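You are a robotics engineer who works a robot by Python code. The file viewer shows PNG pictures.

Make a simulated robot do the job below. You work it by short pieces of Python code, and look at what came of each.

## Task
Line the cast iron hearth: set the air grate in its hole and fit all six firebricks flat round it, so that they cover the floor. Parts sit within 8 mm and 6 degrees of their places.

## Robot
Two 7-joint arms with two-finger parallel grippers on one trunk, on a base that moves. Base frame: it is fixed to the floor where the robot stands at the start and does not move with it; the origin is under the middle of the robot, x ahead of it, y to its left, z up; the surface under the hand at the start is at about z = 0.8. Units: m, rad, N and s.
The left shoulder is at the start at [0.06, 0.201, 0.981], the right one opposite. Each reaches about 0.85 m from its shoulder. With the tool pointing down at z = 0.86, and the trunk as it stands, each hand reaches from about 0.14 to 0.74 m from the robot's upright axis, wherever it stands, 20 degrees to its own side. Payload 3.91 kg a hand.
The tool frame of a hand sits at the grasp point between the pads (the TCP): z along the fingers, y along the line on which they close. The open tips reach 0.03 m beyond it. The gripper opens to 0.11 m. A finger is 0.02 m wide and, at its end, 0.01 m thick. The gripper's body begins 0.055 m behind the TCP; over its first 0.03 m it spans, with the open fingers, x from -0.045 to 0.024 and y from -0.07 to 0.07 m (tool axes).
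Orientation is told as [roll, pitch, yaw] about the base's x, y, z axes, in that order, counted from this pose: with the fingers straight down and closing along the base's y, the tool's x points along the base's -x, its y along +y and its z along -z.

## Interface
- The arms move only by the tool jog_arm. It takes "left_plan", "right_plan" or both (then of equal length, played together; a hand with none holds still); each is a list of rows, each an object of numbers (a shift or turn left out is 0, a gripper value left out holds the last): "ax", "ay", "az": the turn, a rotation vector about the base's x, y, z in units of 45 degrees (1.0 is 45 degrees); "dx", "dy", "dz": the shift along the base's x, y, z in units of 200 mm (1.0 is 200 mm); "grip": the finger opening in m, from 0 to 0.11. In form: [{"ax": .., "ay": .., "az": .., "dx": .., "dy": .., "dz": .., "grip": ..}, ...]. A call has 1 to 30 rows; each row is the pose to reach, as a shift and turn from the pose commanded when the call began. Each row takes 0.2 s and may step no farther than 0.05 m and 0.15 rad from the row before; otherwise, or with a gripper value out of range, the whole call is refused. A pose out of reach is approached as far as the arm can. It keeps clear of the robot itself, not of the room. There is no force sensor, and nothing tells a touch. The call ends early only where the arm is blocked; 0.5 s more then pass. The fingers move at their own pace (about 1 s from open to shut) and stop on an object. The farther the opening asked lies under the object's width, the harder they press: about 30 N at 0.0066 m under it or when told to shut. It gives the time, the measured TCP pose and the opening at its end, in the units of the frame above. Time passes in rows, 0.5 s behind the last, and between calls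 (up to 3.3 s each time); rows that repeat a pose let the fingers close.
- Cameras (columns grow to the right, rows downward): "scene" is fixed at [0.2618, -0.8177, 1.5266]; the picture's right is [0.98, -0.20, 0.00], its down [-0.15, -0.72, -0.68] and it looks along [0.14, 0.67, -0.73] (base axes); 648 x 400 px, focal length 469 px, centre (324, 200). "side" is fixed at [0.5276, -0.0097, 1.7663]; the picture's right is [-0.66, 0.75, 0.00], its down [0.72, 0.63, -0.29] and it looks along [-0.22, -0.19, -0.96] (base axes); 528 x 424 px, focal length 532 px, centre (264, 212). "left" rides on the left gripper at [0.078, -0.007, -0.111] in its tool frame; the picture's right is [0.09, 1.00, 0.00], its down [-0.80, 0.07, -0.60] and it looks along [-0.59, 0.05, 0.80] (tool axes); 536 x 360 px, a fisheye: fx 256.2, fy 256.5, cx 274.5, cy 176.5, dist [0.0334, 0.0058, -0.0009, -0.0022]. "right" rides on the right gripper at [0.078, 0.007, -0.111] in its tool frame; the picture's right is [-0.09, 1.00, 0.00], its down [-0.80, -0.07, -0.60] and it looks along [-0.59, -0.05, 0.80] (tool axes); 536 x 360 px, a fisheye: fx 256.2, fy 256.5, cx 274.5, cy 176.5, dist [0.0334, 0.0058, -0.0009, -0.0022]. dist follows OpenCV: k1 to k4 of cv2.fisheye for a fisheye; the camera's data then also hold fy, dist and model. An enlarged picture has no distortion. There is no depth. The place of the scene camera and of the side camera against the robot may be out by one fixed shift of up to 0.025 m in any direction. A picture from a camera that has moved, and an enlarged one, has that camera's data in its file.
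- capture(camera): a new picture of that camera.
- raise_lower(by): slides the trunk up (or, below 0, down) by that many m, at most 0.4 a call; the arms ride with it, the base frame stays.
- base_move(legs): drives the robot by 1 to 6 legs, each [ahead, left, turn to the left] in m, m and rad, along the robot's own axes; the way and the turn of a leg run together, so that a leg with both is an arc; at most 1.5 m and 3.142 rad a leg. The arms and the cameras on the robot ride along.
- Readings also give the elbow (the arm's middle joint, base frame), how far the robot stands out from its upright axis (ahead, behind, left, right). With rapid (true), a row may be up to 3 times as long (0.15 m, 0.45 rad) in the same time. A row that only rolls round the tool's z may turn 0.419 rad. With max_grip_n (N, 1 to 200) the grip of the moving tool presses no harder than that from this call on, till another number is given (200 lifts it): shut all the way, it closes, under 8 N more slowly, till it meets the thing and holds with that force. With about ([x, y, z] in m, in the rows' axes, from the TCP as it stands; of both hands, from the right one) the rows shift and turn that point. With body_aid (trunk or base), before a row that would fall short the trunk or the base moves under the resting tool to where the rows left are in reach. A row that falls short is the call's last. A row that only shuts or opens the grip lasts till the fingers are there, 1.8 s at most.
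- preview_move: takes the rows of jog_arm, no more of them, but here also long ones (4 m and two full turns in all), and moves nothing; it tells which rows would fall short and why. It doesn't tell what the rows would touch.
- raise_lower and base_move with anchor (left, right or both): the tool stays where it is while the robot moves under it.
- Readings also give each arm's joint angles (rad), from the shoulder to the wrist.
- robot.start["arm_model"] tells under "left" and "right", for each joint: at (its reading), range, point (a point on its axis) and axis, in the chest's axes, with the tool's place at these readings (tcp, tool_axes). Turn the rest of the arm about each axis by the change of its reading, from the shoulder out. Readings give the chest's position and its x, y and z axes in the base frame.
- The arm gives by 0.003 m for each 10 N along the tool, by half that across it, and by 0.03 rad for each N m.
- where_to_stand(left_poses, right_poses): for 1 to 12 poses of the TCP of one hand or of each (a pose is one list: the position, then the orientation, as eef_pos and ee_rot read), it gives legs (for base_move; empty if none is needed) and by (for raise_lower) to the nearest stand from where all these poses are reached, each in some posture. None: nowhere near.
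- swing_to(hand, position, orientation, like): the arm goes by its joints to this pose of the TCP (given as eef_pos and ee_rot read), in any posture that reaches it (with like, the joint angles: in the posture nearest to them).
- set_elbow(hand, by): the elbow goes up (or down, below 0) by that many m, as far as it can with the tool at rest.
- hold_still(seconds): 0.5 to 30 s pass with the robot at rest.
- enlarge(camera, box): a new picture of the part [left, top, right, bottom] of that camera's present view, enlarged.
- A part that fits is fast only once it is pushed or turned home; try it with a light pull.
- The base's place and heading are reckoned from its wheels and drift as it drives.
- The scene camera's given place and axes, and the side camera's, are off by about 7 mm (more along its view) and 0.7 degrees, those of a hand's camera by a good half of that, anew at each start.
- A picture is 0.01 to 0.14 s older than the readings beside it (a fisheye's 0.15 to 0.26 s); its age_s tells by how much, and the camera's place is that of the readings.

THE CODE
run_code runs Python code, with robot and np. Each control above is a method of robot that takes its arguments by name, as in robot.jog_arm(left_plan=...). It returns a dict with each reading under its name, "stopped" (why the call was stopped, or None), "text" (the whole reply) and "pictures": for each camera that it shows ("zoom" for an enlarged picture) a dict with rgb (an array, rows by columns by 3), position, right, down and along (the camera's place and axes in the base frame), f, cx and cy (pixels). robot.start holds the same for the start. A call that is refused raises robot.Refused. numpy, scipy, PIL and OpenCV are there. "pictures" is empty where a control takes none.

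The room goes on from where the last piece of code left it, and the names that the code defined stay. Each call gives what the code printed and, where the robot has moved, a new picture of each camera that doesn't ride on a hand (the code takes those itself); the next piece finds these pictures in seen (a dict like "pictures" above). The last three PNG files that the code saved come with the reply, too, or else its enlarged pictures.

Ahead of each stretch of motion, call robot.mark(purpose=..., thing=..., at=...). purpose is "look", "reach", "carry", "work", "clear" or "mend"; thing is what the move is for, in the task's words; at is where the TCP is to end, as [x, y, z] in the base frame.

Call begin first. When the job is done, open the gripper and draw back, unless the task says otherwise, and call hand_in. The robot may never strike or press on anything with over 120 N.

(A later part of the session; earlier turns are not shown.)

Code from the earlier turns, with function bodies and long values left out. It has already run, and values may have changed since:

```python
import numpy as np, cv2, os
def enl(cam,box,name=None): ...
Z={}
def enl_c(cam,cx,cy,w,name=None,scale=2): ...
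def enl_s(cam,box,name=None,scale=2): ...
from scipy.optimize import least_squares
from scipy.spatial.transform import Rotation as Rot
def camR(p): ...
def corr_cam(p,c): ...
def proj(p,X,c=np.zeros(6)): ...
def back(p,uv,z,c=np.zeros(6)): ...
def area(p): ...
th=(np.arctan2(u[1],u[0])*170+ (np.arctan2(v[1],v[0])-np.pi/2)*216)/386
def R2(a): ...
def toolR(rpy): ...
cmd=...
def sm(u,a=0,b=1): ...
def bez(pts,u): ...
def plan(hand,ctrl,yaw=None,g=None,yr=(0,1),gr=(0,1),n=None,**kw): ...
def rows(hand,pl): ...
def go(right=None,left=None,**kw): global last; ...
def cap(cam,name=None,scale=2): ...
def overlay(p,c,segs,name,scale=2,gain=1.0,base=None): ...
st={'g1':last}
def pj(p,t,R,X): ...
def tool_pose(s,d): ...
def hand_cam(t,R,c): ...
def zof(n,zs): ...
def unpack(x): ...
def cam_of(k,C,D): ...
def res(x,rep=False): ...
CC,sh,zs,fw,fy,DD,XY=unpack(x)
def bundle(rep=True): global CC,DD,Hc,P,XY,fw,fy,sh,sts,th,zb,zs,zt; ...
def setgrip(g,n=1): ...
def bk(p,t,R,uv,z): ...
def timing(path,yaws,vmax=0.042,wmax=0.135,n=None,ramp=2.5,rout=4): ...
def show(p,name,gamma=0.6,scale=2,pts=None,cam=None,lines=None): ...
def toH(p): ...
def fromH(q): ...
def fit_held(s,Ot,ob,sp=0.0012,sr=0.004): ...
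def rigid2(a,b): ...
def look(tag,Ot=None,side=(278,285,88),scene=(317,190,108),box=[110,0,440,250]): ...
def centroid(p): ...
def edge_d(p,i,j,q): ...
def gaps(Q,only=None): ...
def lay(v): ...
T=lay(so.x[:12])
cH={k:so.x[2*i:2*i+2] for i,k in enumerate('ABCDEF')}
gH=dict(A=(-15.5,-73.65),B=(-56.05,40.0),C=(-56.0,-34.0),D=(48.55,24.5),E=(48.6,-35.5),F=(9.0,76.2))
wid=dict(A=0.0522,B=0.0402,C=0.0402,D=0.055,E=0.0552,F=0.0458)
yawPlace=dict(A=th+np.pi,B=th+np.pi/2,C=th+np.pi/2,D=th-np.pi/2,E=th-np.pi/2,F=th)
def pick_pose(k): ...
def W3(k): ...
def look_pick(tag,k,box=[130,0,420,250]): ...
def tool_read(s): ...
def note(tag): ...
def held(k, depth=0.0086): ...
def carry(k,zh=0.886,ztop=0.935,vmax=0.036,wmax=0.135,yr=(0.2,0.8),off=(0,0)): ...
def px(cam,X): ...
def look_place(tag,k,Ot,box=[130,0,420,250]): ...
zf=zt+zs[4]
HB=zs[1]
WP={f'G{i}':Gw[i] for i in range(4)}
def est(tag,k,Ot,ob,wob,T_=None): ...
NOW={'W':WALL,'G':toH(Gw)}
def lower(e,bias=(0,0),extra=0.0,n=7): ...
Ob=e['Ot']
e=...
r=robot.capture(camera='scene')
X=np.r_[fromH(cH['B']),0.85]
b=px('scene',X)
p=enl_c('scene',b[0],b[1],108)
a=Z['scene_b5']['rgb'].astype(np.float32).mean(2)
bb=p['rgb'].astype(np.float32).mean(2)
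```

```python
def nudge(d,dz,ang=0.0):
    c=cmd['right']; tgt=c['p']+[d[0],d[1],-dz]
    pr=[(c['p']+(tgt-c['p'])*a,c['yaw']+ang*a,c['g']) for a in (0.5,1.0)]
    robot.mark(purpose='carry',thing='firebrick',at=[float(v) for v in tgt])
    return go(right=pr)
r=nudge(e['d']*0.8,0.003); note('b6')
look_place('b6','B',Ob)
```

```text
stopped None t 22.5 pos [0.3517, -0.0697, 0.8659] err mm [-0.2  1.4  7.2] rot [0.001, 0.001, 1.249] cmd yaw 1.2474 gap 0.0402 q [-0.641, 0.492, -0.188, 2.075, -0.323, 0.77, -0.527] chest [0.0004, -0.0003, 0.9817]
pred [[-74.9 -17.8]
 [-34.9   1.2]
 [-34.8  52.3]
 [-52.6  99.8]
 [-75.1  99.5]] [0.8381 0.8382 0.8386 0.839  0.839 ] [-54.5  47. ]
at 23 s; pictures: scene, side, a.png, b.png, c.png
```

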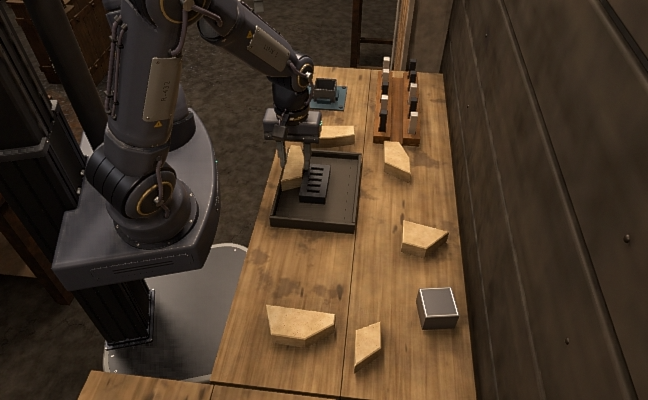

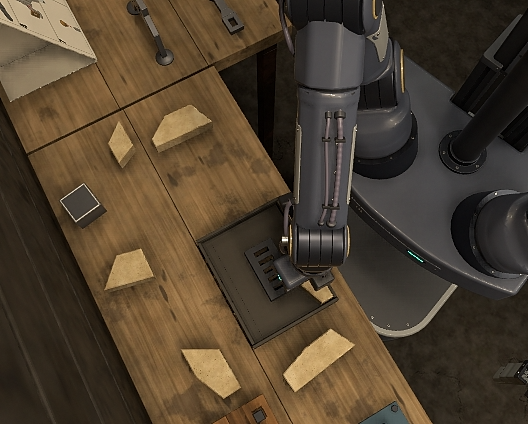

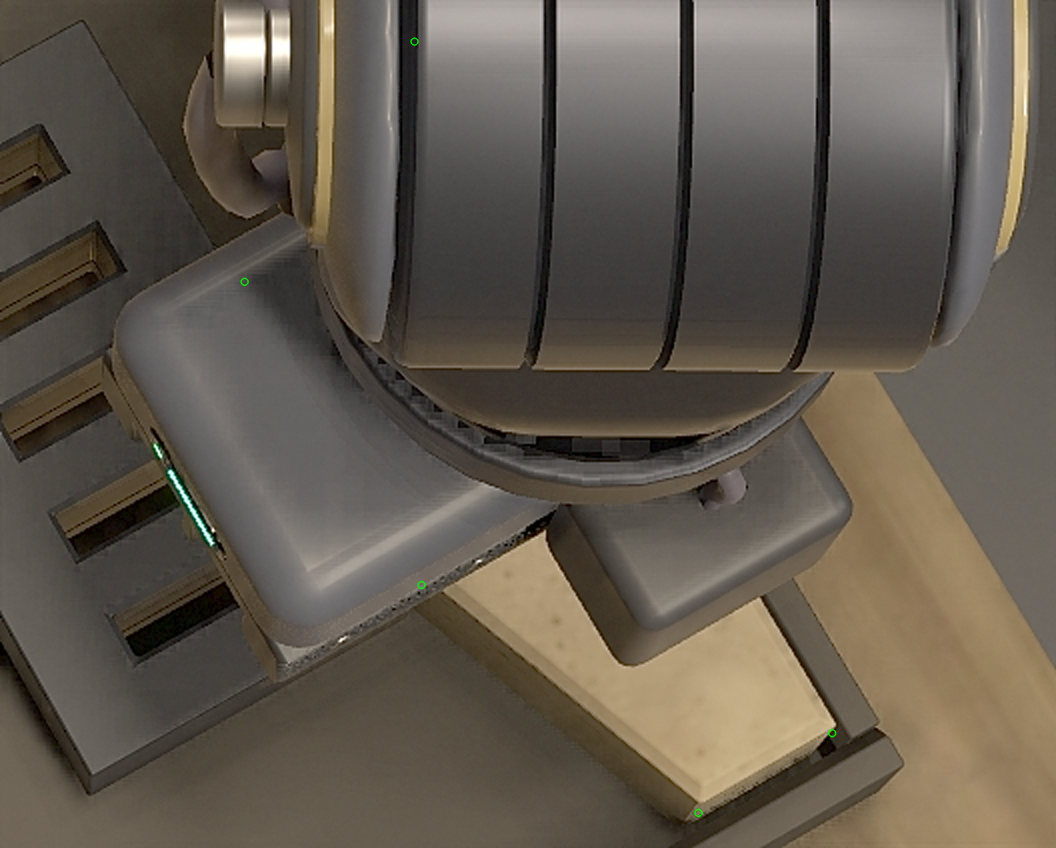

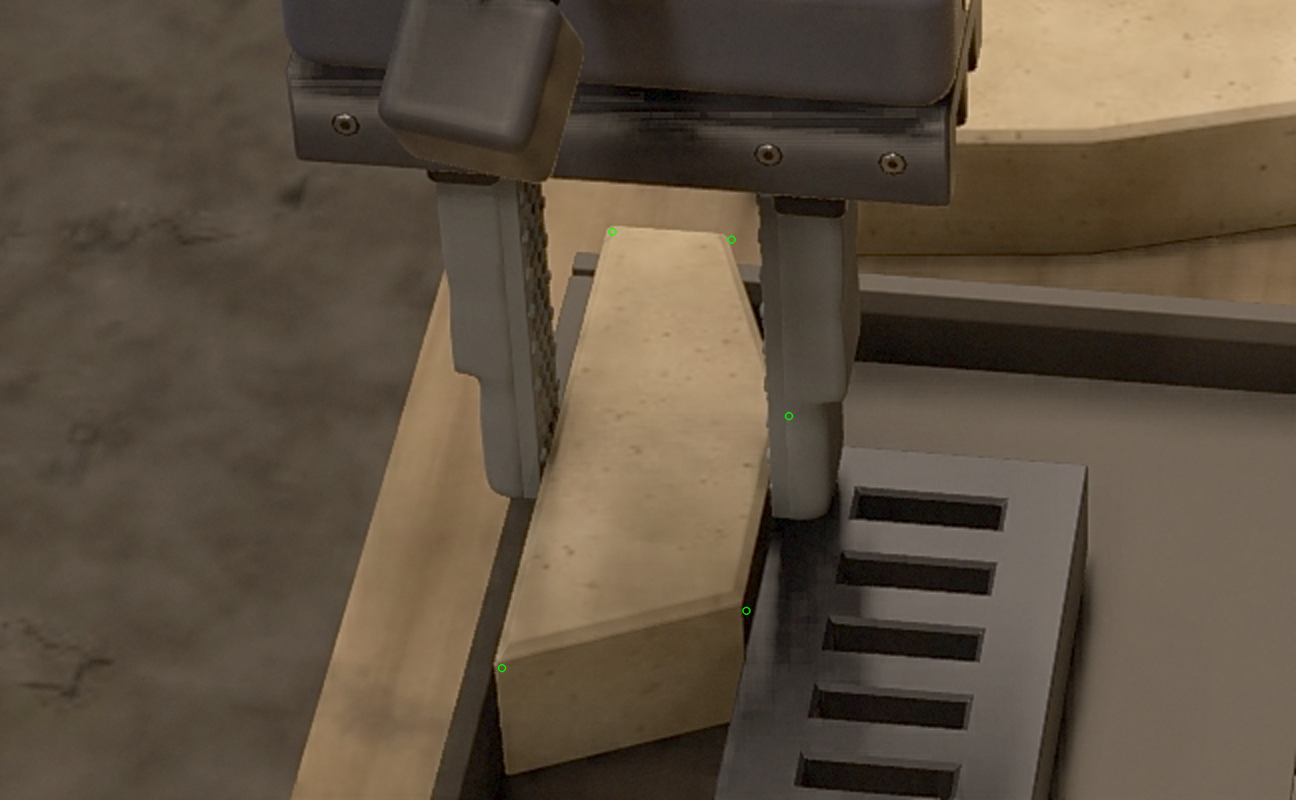

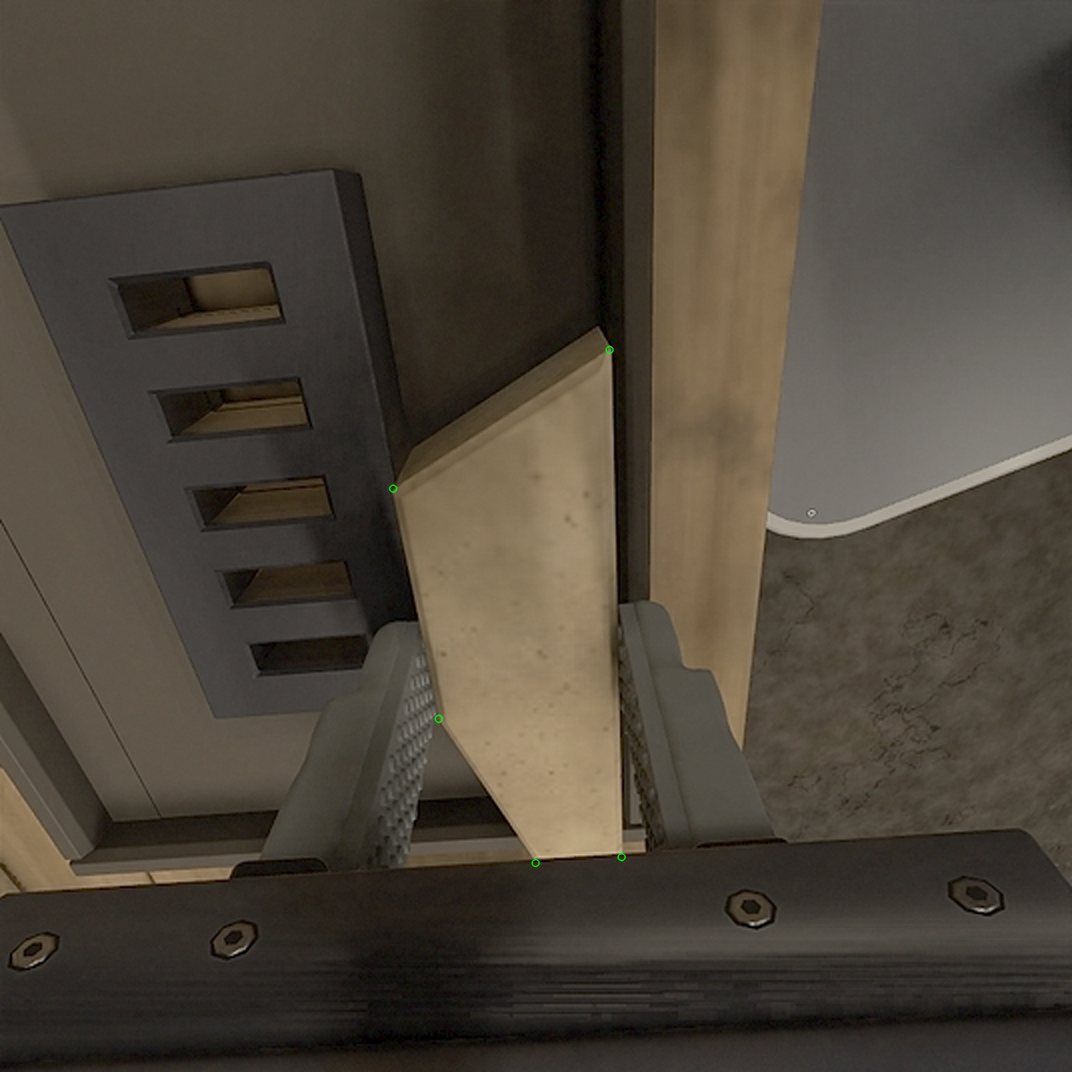

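```python
c=cmd['right']; p0=c['p']+[0,0,0.0065]
robot.mark(purpose='clear',thing='firebrick',at=[float(p0[0]),float(p0[1]),0.90])
r=go(right=[(c['p']+[0,0,0.004],c['yaw'],0.0),(p0,c['yaw'],0.0),(p0,c['yaw'],0.056)]); note('b7')
look_place('b7','B',Ob)
```

```text
stopped None t 24.2 pos [0.35, -0.0708, 0.866] err mm [-1.9  0.3  0.8] rot [0.003, 0.001, 1.249] cmd yaw 1.2474 gap 0.0558 q [-0.642, 0.487, -0.187, 2.077, -0.323, 0.775, -0.525] chest [0.0007, -0.0001, 0.9814]
pred [[-75.6 -18.6]
 [-35.6   0.5]
 [-35.5  51.5]
 [-53.3  99.1]
 [-75.8  98.7]] [0.8414 0.8414 0.8418 0.8423 0.8423] [-55.2  46.2]
at 24 s; pictures: scene, side, a.png, b.png, c.png
```

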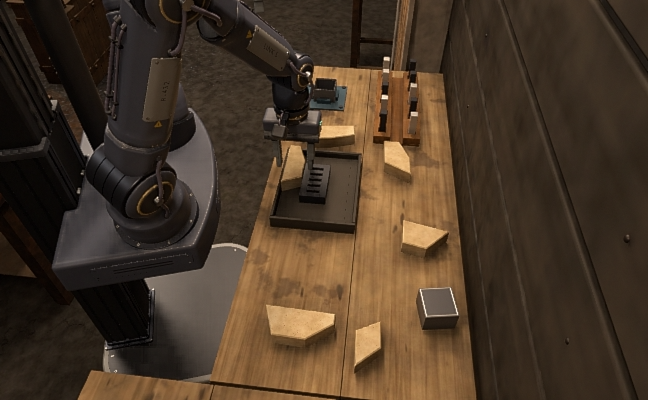

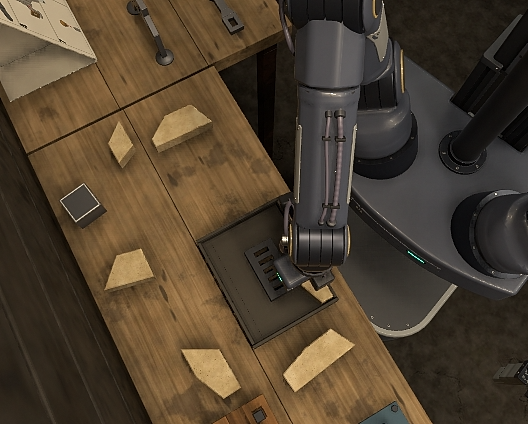

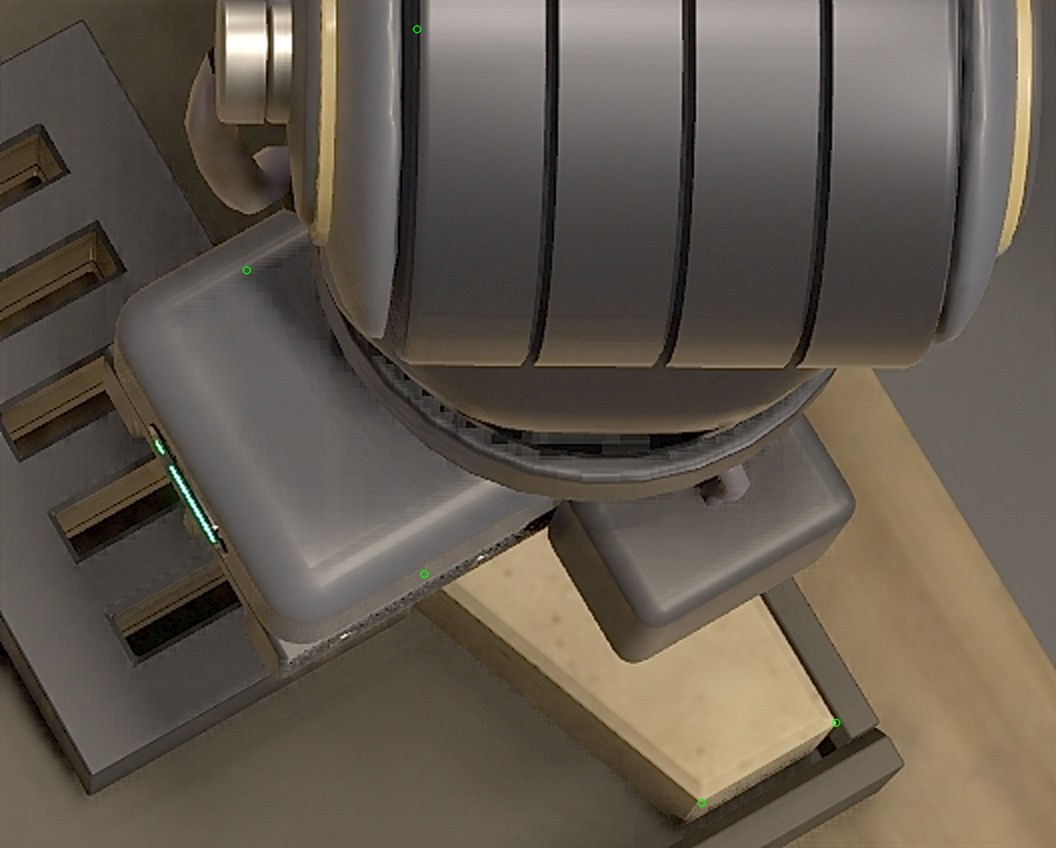

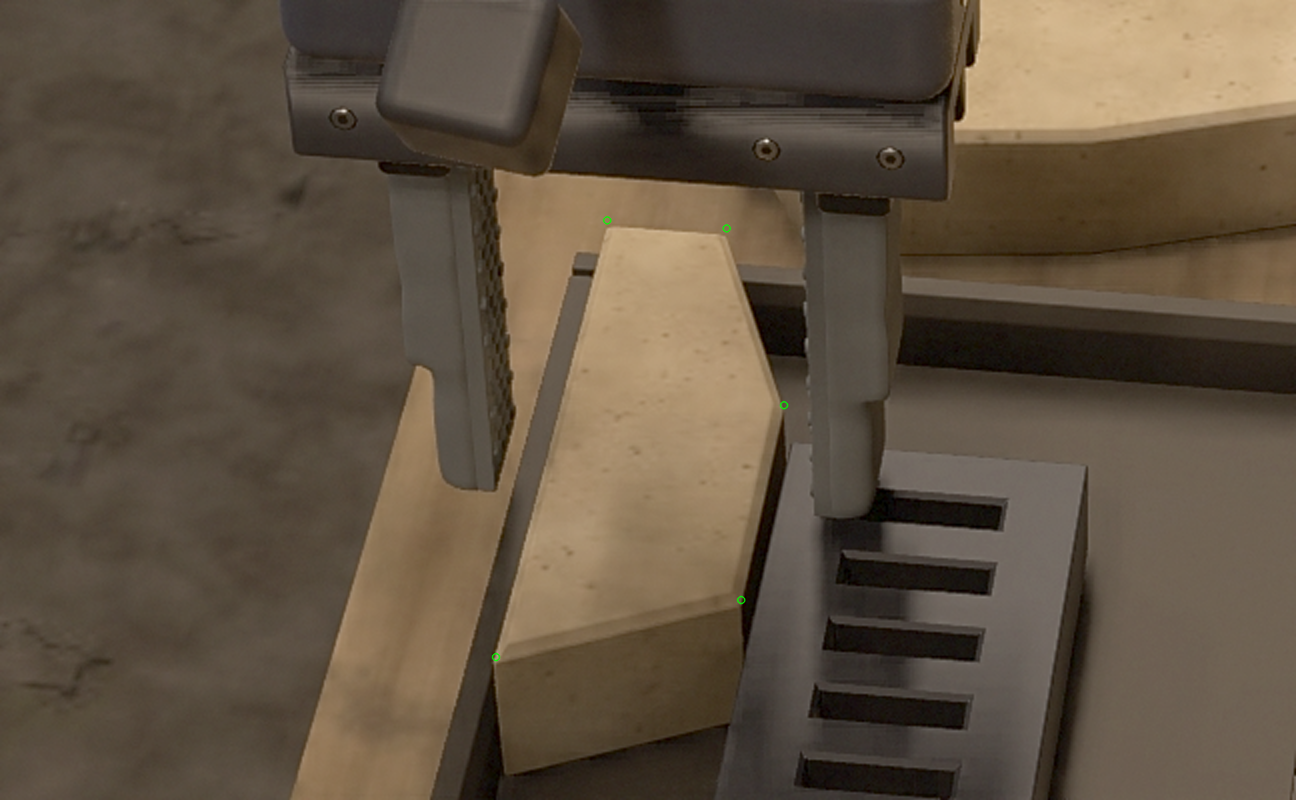

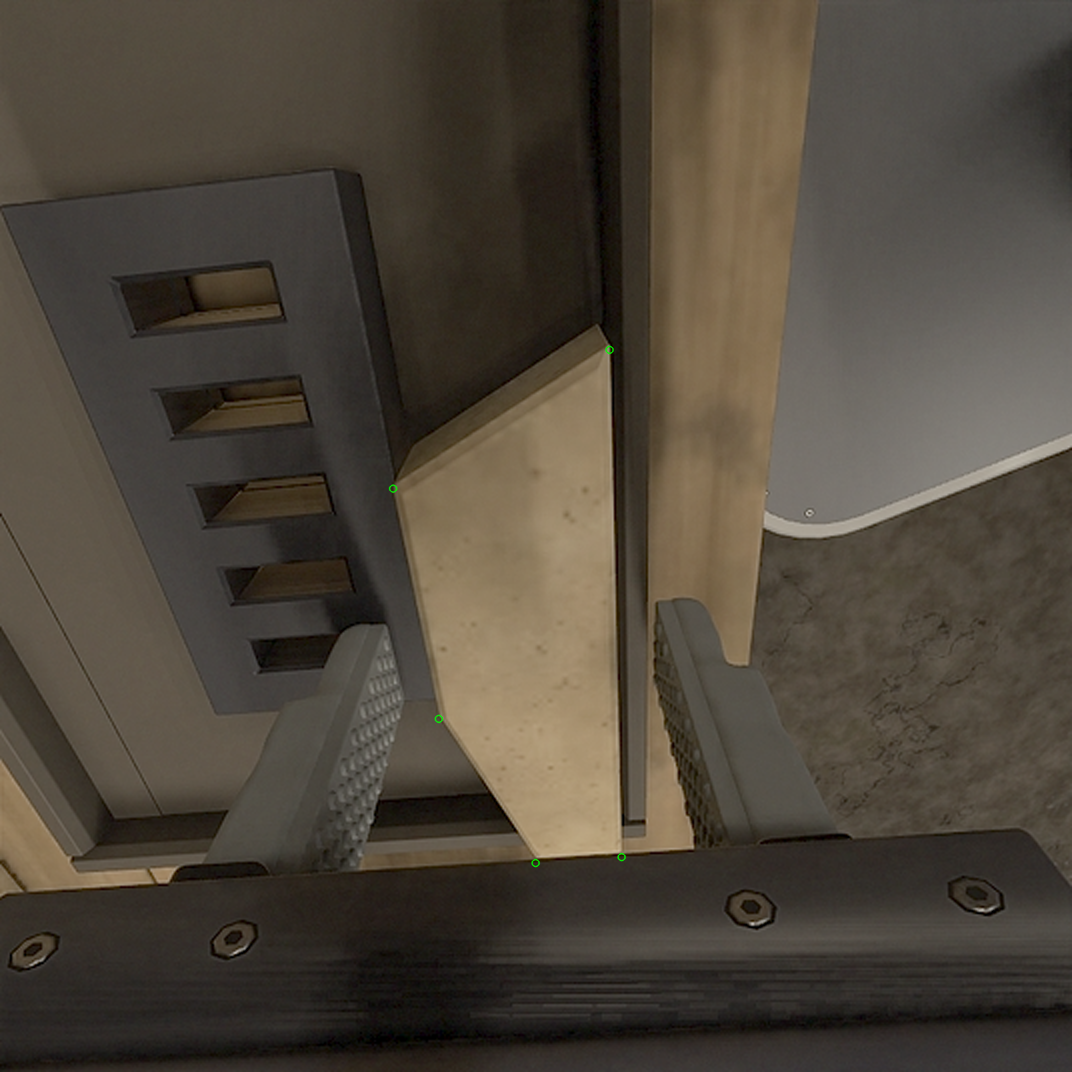

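```python
def fit_brick(k,views,z0=0.8403):
    def model(x):
        c=np.r_[cH[k]]; p=(T[k]-c)@R2(x[2]).T+c+x[:2]*1000
        W=np.c_[fromH(p),np.full(len(p),x[3])]; return np.r_[W,W-[0,0,HB]]
    n=len(T[k])
    def f(x):
        W=model(x); r=[]
        for v,o in views.items():
            cam=corr_cam(Z[v],CC[v.split('_')[0]])
            for m,uv in o.items(): r+=list((pj(Z[v],*cam,W[int(m[1])+(n if m.endswith('b') else 0)])[0]*2-uv)/1.5)
        return np.r_[r,(x[3]-z0)/0.002]
    so=least_squares(f,[0,0,0,z0],x_scale=0.001); x=so.x
    print(k,'off mm',(x[:2]*1000).round(1),'deg',np.degrees(x[2]).round(2),'z',x[3].round(4),'res',(so.fun[:-1]*1.5).round(0))
    W=model(x)[:n]; NOW[k]=toH(W)
    for i in range(n): WP[f'{k}{i}']=W[i]
    print({a:b.round(1).tolist() for a,b in gaps(NOW,k).items()})
fit_brick('B',{'scene_b7':dict(B0b=(506,775),B0=(494,662),B1=(740,604),B2=(783,409),B3=(727,235),B4=(608,227)),'side_b7':dict(B3=(699,807),B4=(835,727))})
def reach(k,ztop=0.925,yr=(0.2,0.8),vmax=0.04,wmax=0.135):
    pw,yw=pick_pose(k); c=cmd['right']['p']
    return plan('right',[[c[0],c[1],ztop],[c[0],c[1],ztop+0.01],[pw[0],pw[1],ztop+0.02],[pw[0],pw[1],ztop+0.005],[pw[0],pw[1],0.880]],yaw=yw,g=wid[k]+0.022,yr=yr,gr=(0.25,0.8),vmax=vmax,wmax=wmax),pw
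pr,pw=reach('C')
robot.mark(purpose='reach',thing='firebrick',at=[float(pw[0]),float(pw[1]),0.851])
r=go(right=pr); note('c1')
look_pick('c1','C')
a=px('side',np.r_[fromH(cH['B']),0.84]); Z['side_c1']=enl_c('side',a[0],a[1],88); show(Z['side_c1'],'a.png',pts=np.array([WP[f'B{i}'] for i in range(5)]),cam=corr_cam(Z['side_c1'],CC['side']))
```

```text
B off mm [ 0.3 -0.2] deg -0.16 z 0.8403 res [-0. -3.  1. -1.  0.  0.  1.  2.  1.  1.  1.  1.  2. -1. -0. -0.]
{'B40-W': [1.9, 1.7], 'B34-W': [1.3, 1.5], 'B12-G': [1.5, 1.3]}
stopped None t 28.4 pos [0.3952, -0.4923, 0.8814] err mm [-1.8  0.5  1.4] rot [0.001, -0.001, 1.29] cmd yaw 1.2875 gap 0.0619 q [0.225, 0.403, -0.524, 1.59, -0.086, 0.97, -1.937] chest [0.001, -0.0004, 0.9813]
at 28 s; pictures: scene, side, b.png, c.png, a.png
```

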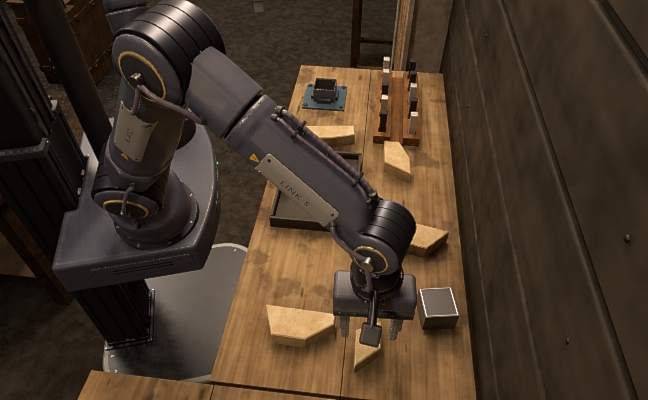

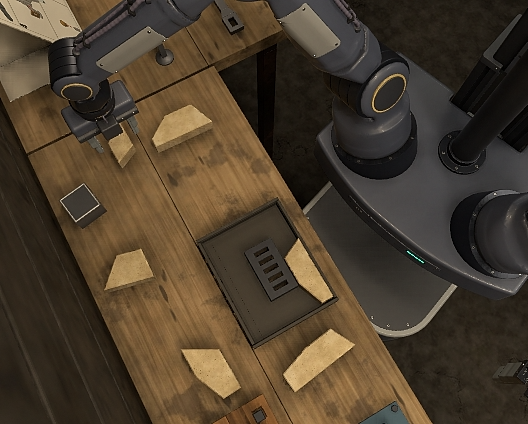

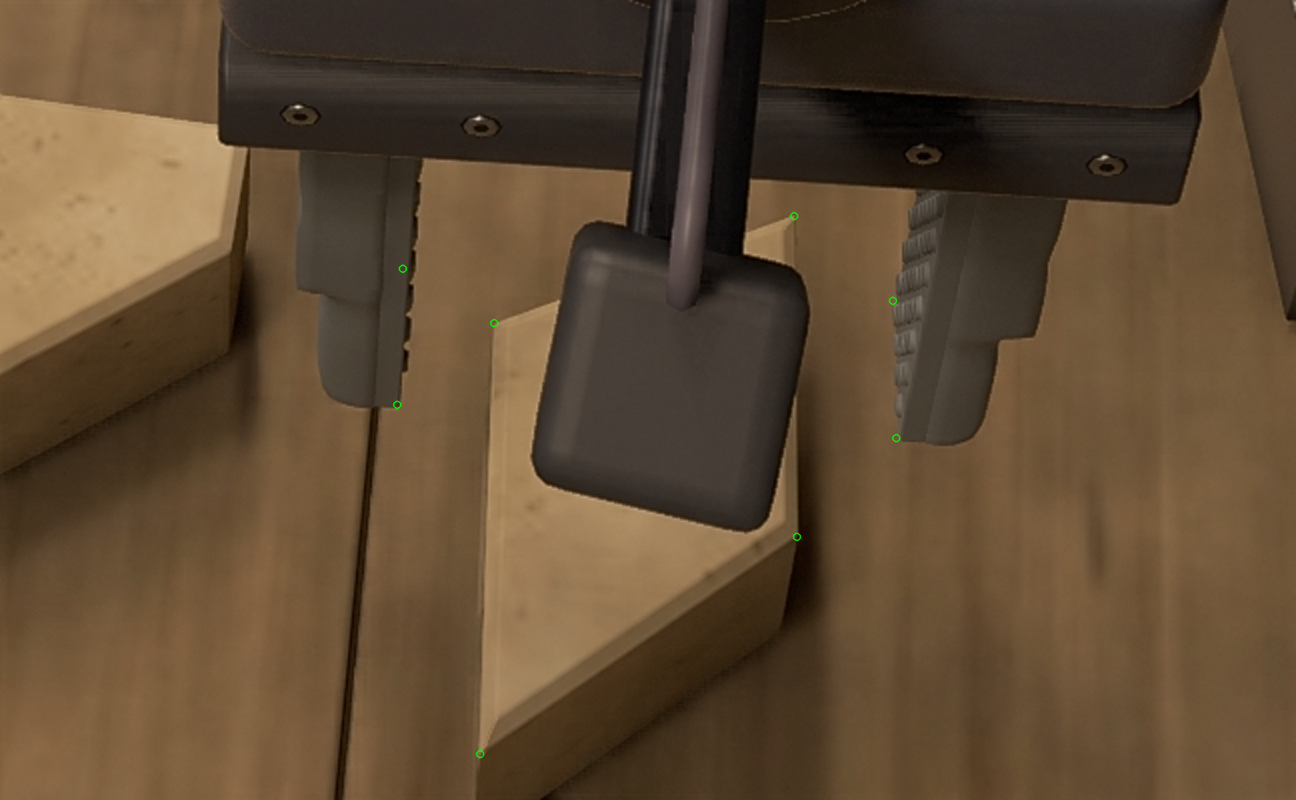

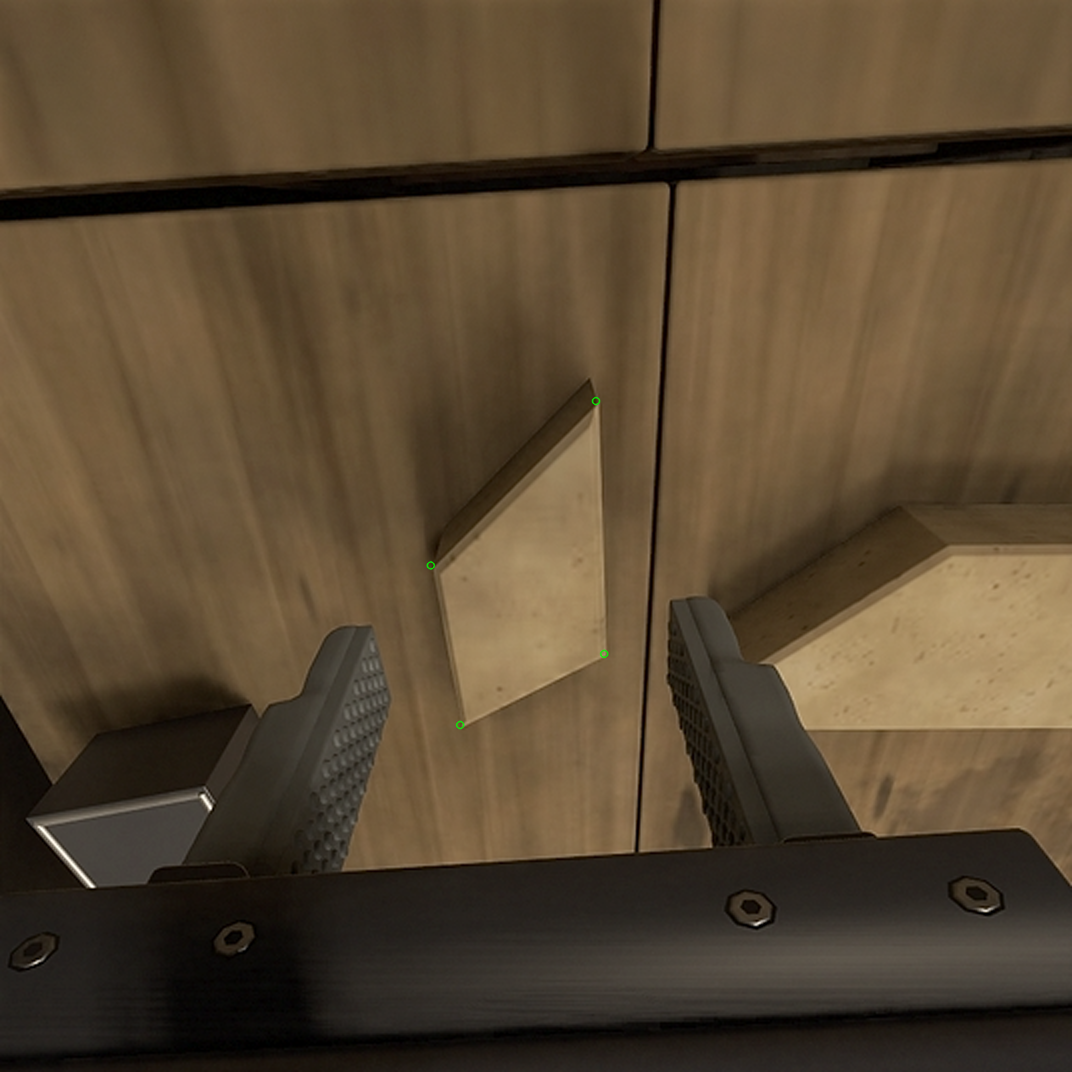

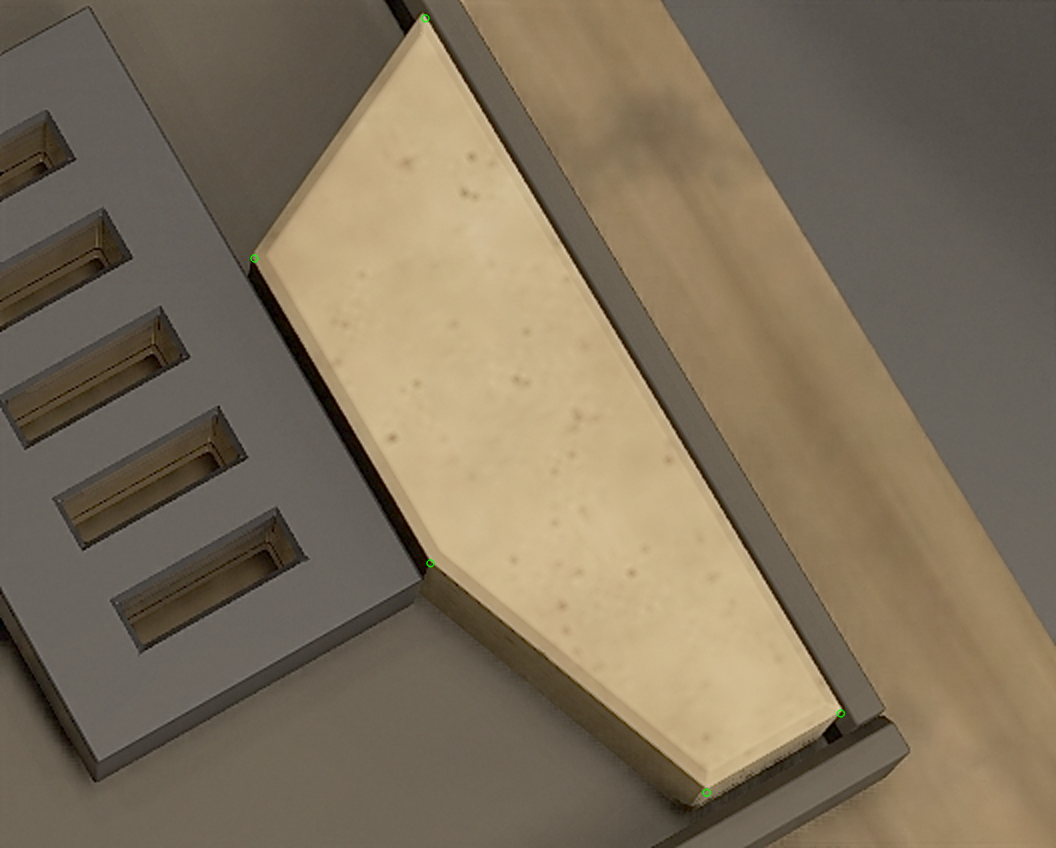

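```python
ZSEAT=0.8129
def grasp(k,off=(0,0),z=0.8505):
    pw,yw=pick_pose(k); tgt=np.array([pw[0]+off[0],pw[1]+off[1],z])
    pr=plan('right',[[tgt[0],tgt[1],0.868],tgt],yaw=yw,g=wid[k]+0.014,n=5)
    pr.append((tgt,yw,0.0))
    robot.mark(purpose='reach',thing='firebrick',at=[float(v) for v in tgt])
    r=go(right=pr); tag=k.lower()+'3'; note(tag)
    O=held(k); tt,RR=tool_pose(st[tag],np.zeros(6))
    Z['right_'+tag]=enl_s('right',[160,30,390,230])
    show(Z['right_'+tag],'a.png',pts=tt+O@RR.T,cam=hand_cam(tt,RR,CC['right']),gamma=0.8)
    return O
Oc=grasp('C',off=(0.0004,0))
```

```text
stopped None t 30.6 pos [0.3976, -0.4936, 0.8516] err mm [ 0.2 -0.8  1.1] rot [0.004, 0.0, 1.29] cmd yaw 1.2875 gap 0.0402 q [0.264, 0.461, -0.506, 1.609, -0.065, 0.897, -1.957] chest [0.0009, -0.0003, 0.9814]
at 31 s; pictures: scene, side, a.png
```

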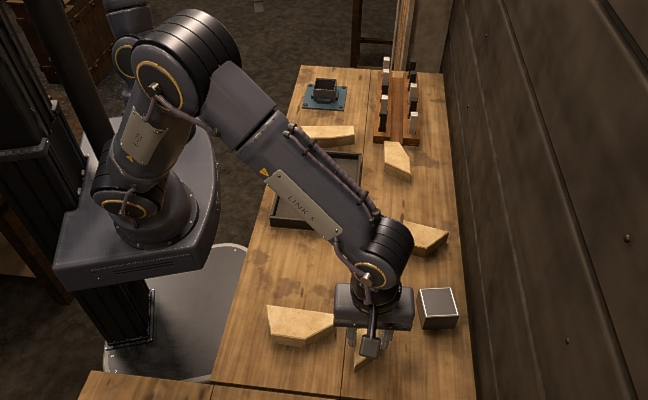

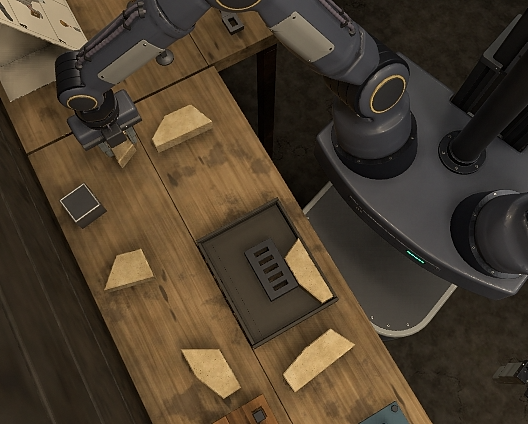

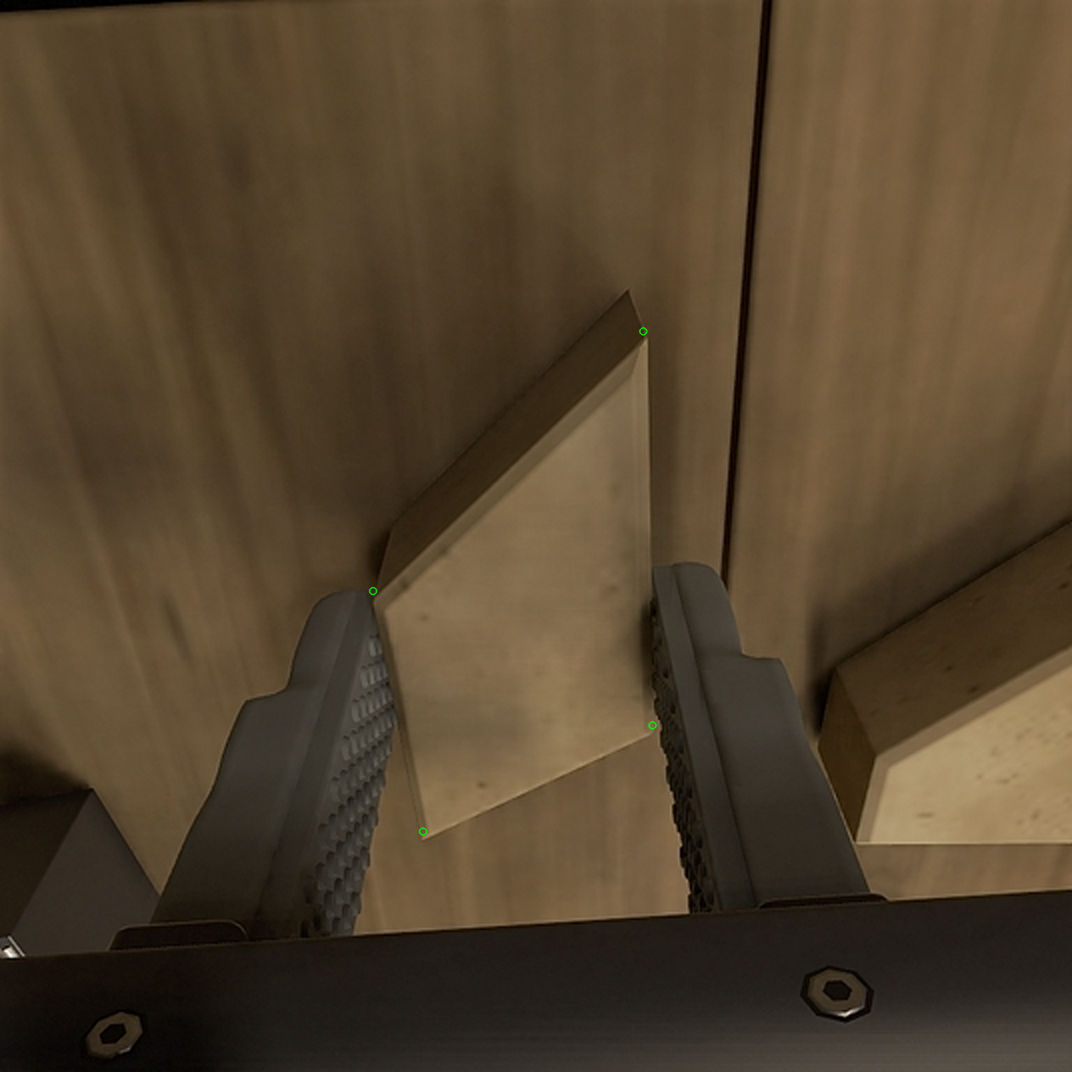

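```python
def inhand(tag,O,o):
    tt,RR=np.zeros(3),np.eye(3); cam=hand_cam(tt,RR,CC['right']); n=len(O)
    def model(x): return (np.r_[O,O+[0,0,HB]])@Rot.from_rotvec([0,0,x[3]]).as_matrix().T+x[:3]
    def f(x):
        M=model(x); r=[]
        for m,uv in o.items(): r+=list((pj(Z['right_'+tag],*cam,M[int(m[1])+(n if m.endswith('b') else 0)])[0]*2-uv)/2)
        return np.r_[r,x/[0.002,0.0005,0.001,0.005]]
    so=least_squares(f,np.zeros(4),x_scale=0.001); print('in hand',(so.x*1000).round(1),(so.fun[:-4]*2).round(0))
    return model(so.x)[:n],so.x
def carry2(k,O,off=(0,0),zh=0.888,**kw):
    # put the tool so that the held brick is over its place plus off
    W=O@toolR([0,0,yawPlace[k]]).T; shift=(fromH(T[k]).mean(0)-W[:,:2].mean(0))
    o=toH(shift)-np.array(gH[k])+off
    pr,q=carry(k,zh=zh,off=o,**kw)
    return pr,q
Oc,_=inhand('c3',Oc,dict(C0=(647,336),C1=(375,598),C2=(423,840),C3=(655,733),C0b=(629,290)))
pr,q=carry2('C',Oc,off=(0.7,-3.5))
print([p.round(3).tolist() for p,_,_ in pr],len(pr))
robot.mark(purpose='carry',thing='firebrick',at=[float(q[0]),float(q[1]),0.863])
r=go(right=pr); note('c4')
look_place('c4','C',Oc)
```

```text
in hand [-0.5  0.2 -1.3  0.4] [-1.  2. -1. -0.  1. -2. -0. -1.  1. -1.]
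[[0.397, -0.493, 0.855], [0.397, -0.492, 0.877], [0.394, -0.478, 0.906], [0.389, -0.45, 0.924], [0.382, -0.417, 0.933], [0.375, -0.384, 0.938], [0.369, -0.351, 0.941], [0.362, -0.318, 0.943], [0.355, -0.284, 0.943], [0.348, -0.251, 0.942], [0.341, -0.218, 0.939], [0.335, -0.185, 0.933], [0.329, -0.156, 0.921], [0.327, -0.145, 0.901], [0.327, -0.145, 0.89], [0.327, -0.145, 0.888]] 16
stopped None t 34.7 pos [0.3226, -0.1417, 0.8901] err mm [-4.   3.2  2.1] rot [0.006, 0.003, 1.241] cmd yaw 1.2459 gap 0.0402 q [-0.541, 0.248, -0.223, 2.21, -0.374, 0.845, -0.649] chest [0.0009, -0.0005, 0.9805]
pred [[-78.1 -81.7]
 [-37.8 -49.7]
 [-37.6  -3.3]
 [-77.8 -22. ]] [0.8672 0.8669 0.8667 0.867 ] [-57.8 -39.2]
at 35 s; pictures: scene, side, a.png, b.png, c.png
```

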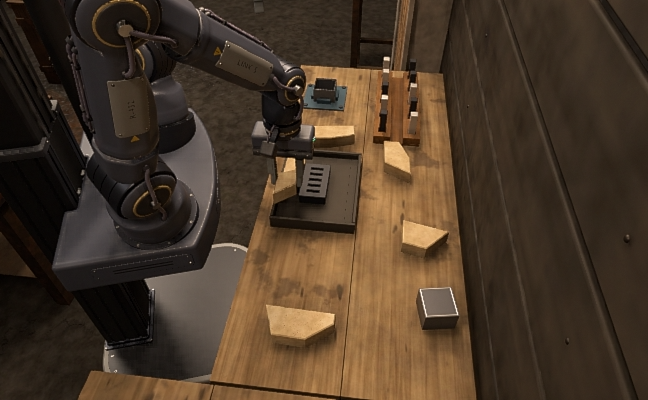

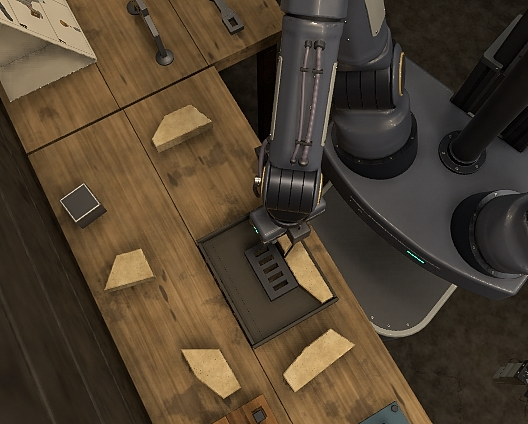

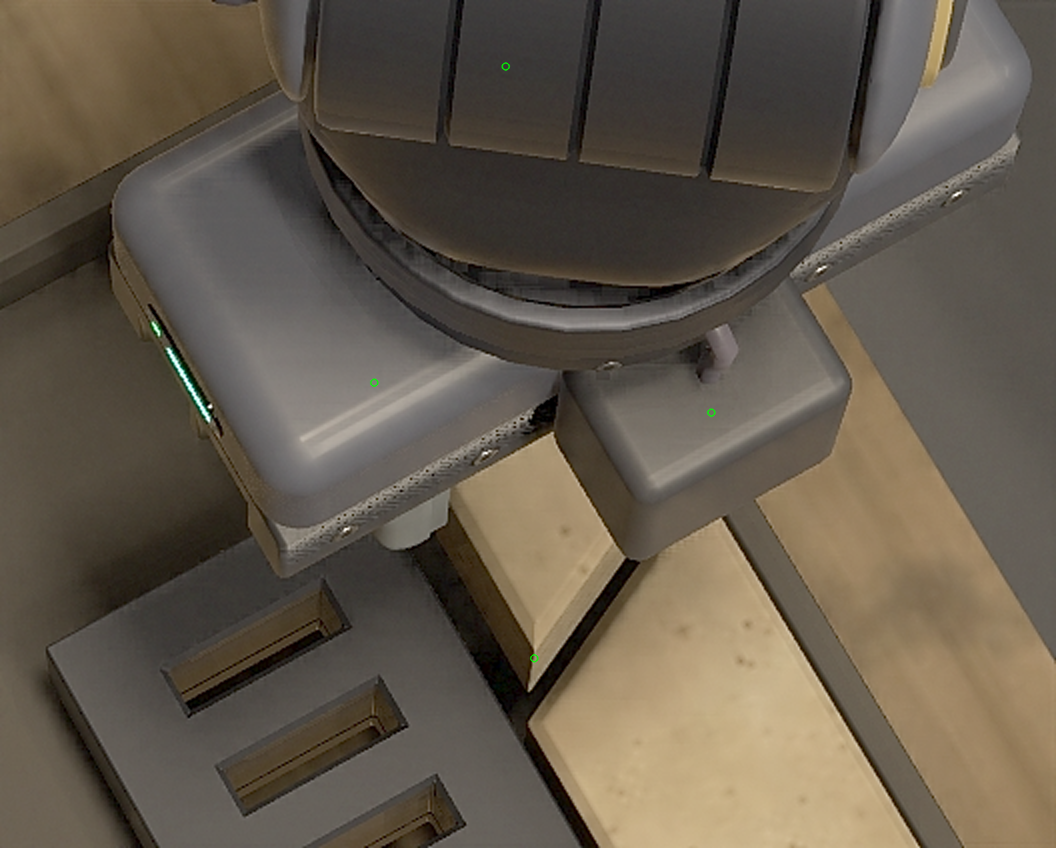

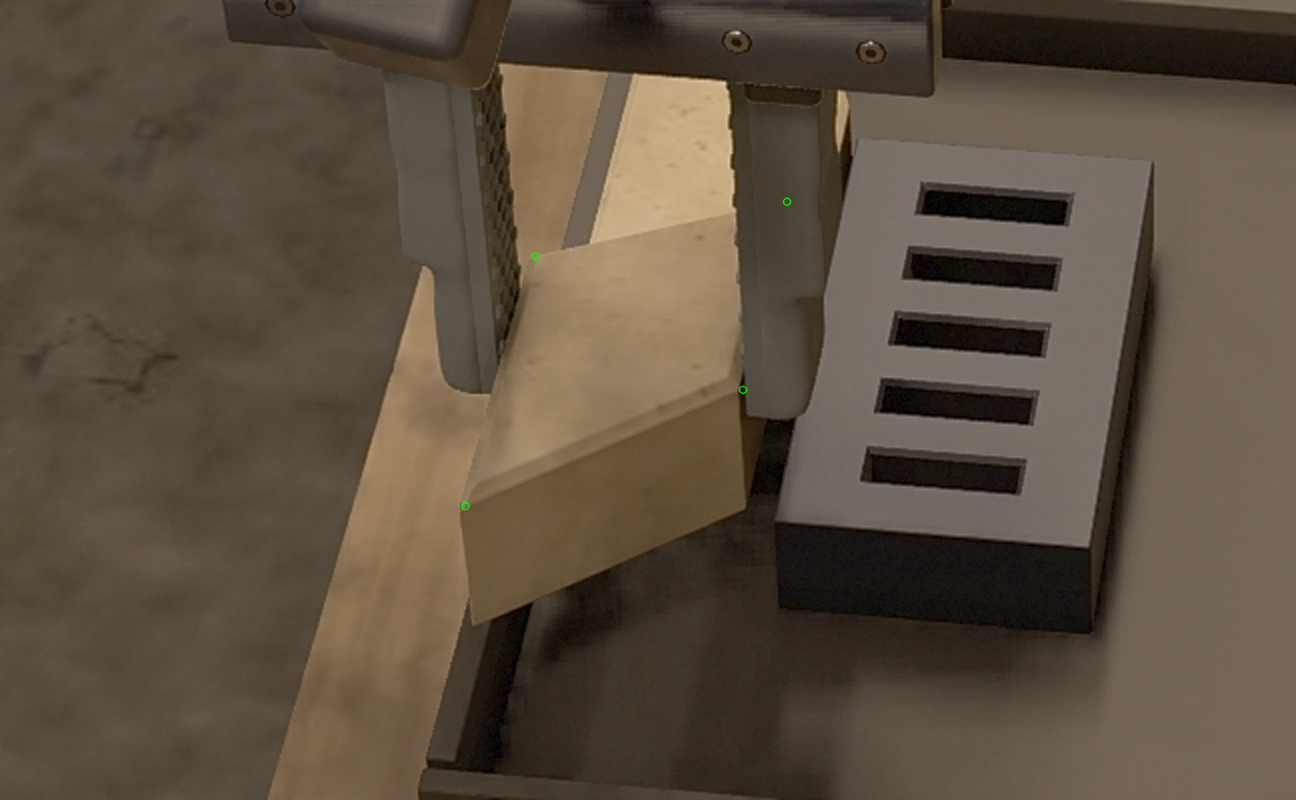

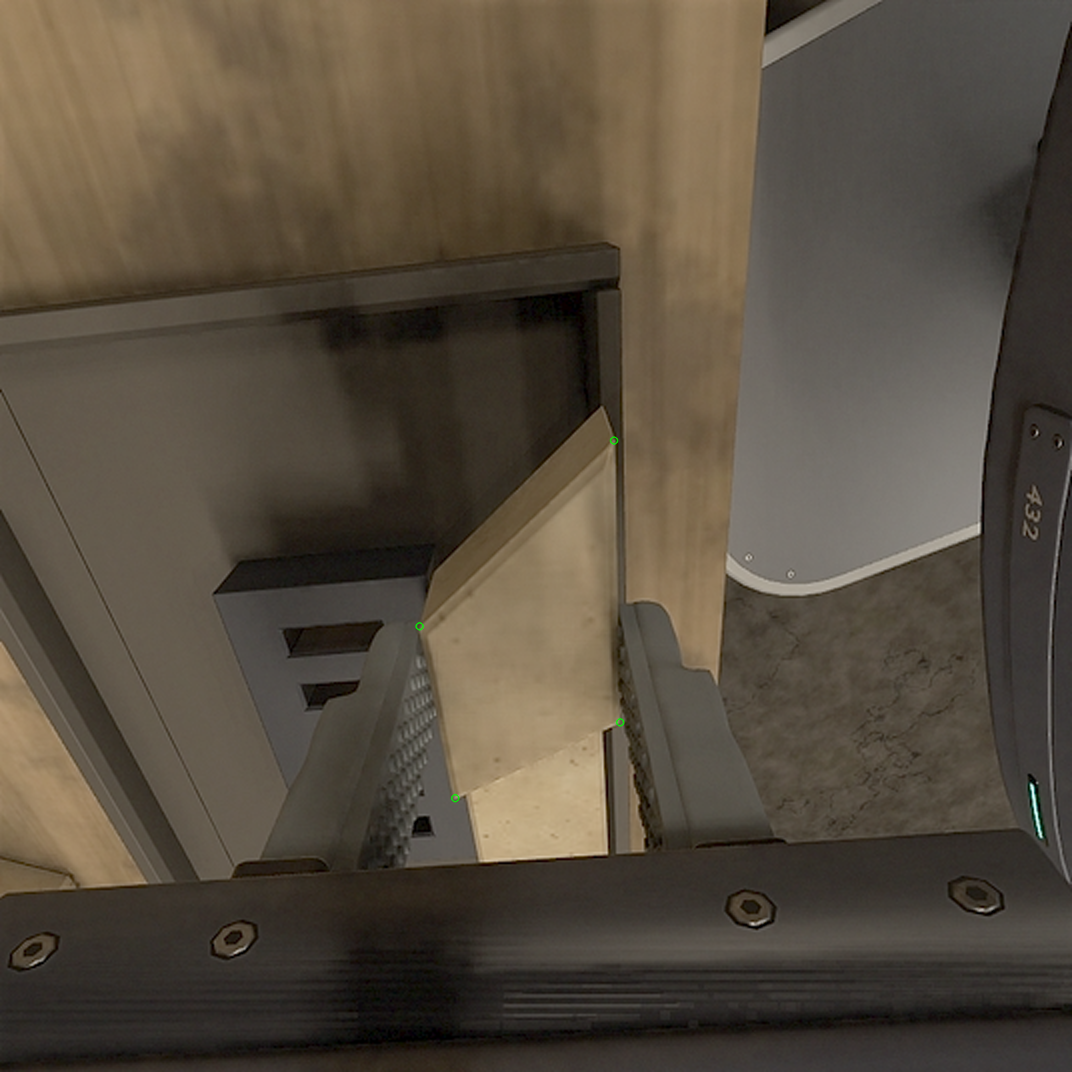

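```python
zf_old=zf; zf=ZSEAT; zG=0.8320
for i in range(4): WP[f'G{i}'][2]=zG
e=est('c4','C',Oc,{'side':dict(C2=(535,657),C2b=(529,690)),'scene':dict(C0=(460,508),C1=(740,391),C3=(533,256),C0b=(472,626),C1b=(746,508)),'right':dict(C0=(614,440),C1=(420,626),C2=(455,799),C0b=(603,405))},dict(G1=(214,595),o0=(620,249)))
print(e['d'],e['drop'],e['tipgap'])
```

```text
tool d [-0.6 -0.3  0.3 -0.4 -0.3 -0.7] in hand [ 0.1  0.1  0.1 -0.9 -0.9  0.7]
res [-0. -4. -0.  3.  1. -1. -1.  0. -1.  1.  2. -2. -0. -0.  0.  0. -0. -0.
  0. -1. -0.  0. -1.  2.  0. -0.]
tool-cmd mm [-2.6  1.3  1.3] tip z 0.8593 bottom z [0.84   0.8396 0.8395 0.8398]
need turn deg 0.38 shift in hearth mm [2.51 3.33]
{'C30-W': [-0.8, -1.3], 'C12-G': [4.2, 3.9], 'C23-B': [3.1, 2.8]}
[0.00343789 0.00235215] 0.02683714888874933 0.0273119461506508
at 35 s; pictures: none, as the robot has not moved
```

```python
Oc=e['Ot']
r=lower(e,bias=(0.0,-0.1),extra=0.0004); note('c5')
look_place('c5','C',Oc)
```

```text
stopped None t 36.3 pos [0.3275, -0.143, 0.8636] err mm [-2.5 -0.3  2.8] rot [-0.002, 0.001, 1.253] cmd yaw 1.2525 gap 0.0402 q [-0.515, 0.325, -0.232, 2.231, -0.398, 0.738, -0.649] chest [0.0006, -0.0003, 0.9806]
pred [[-73.7 -80.2]
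 [-33.7 -47.7]
 [-34.   -1.3]
 [-74.  -20.5]] [0.84   0.8401 0.8401 0.84  ] [-53.9 -37.4]
at 36 s; pictures: scene, side, a.png, b.png, c.png
```

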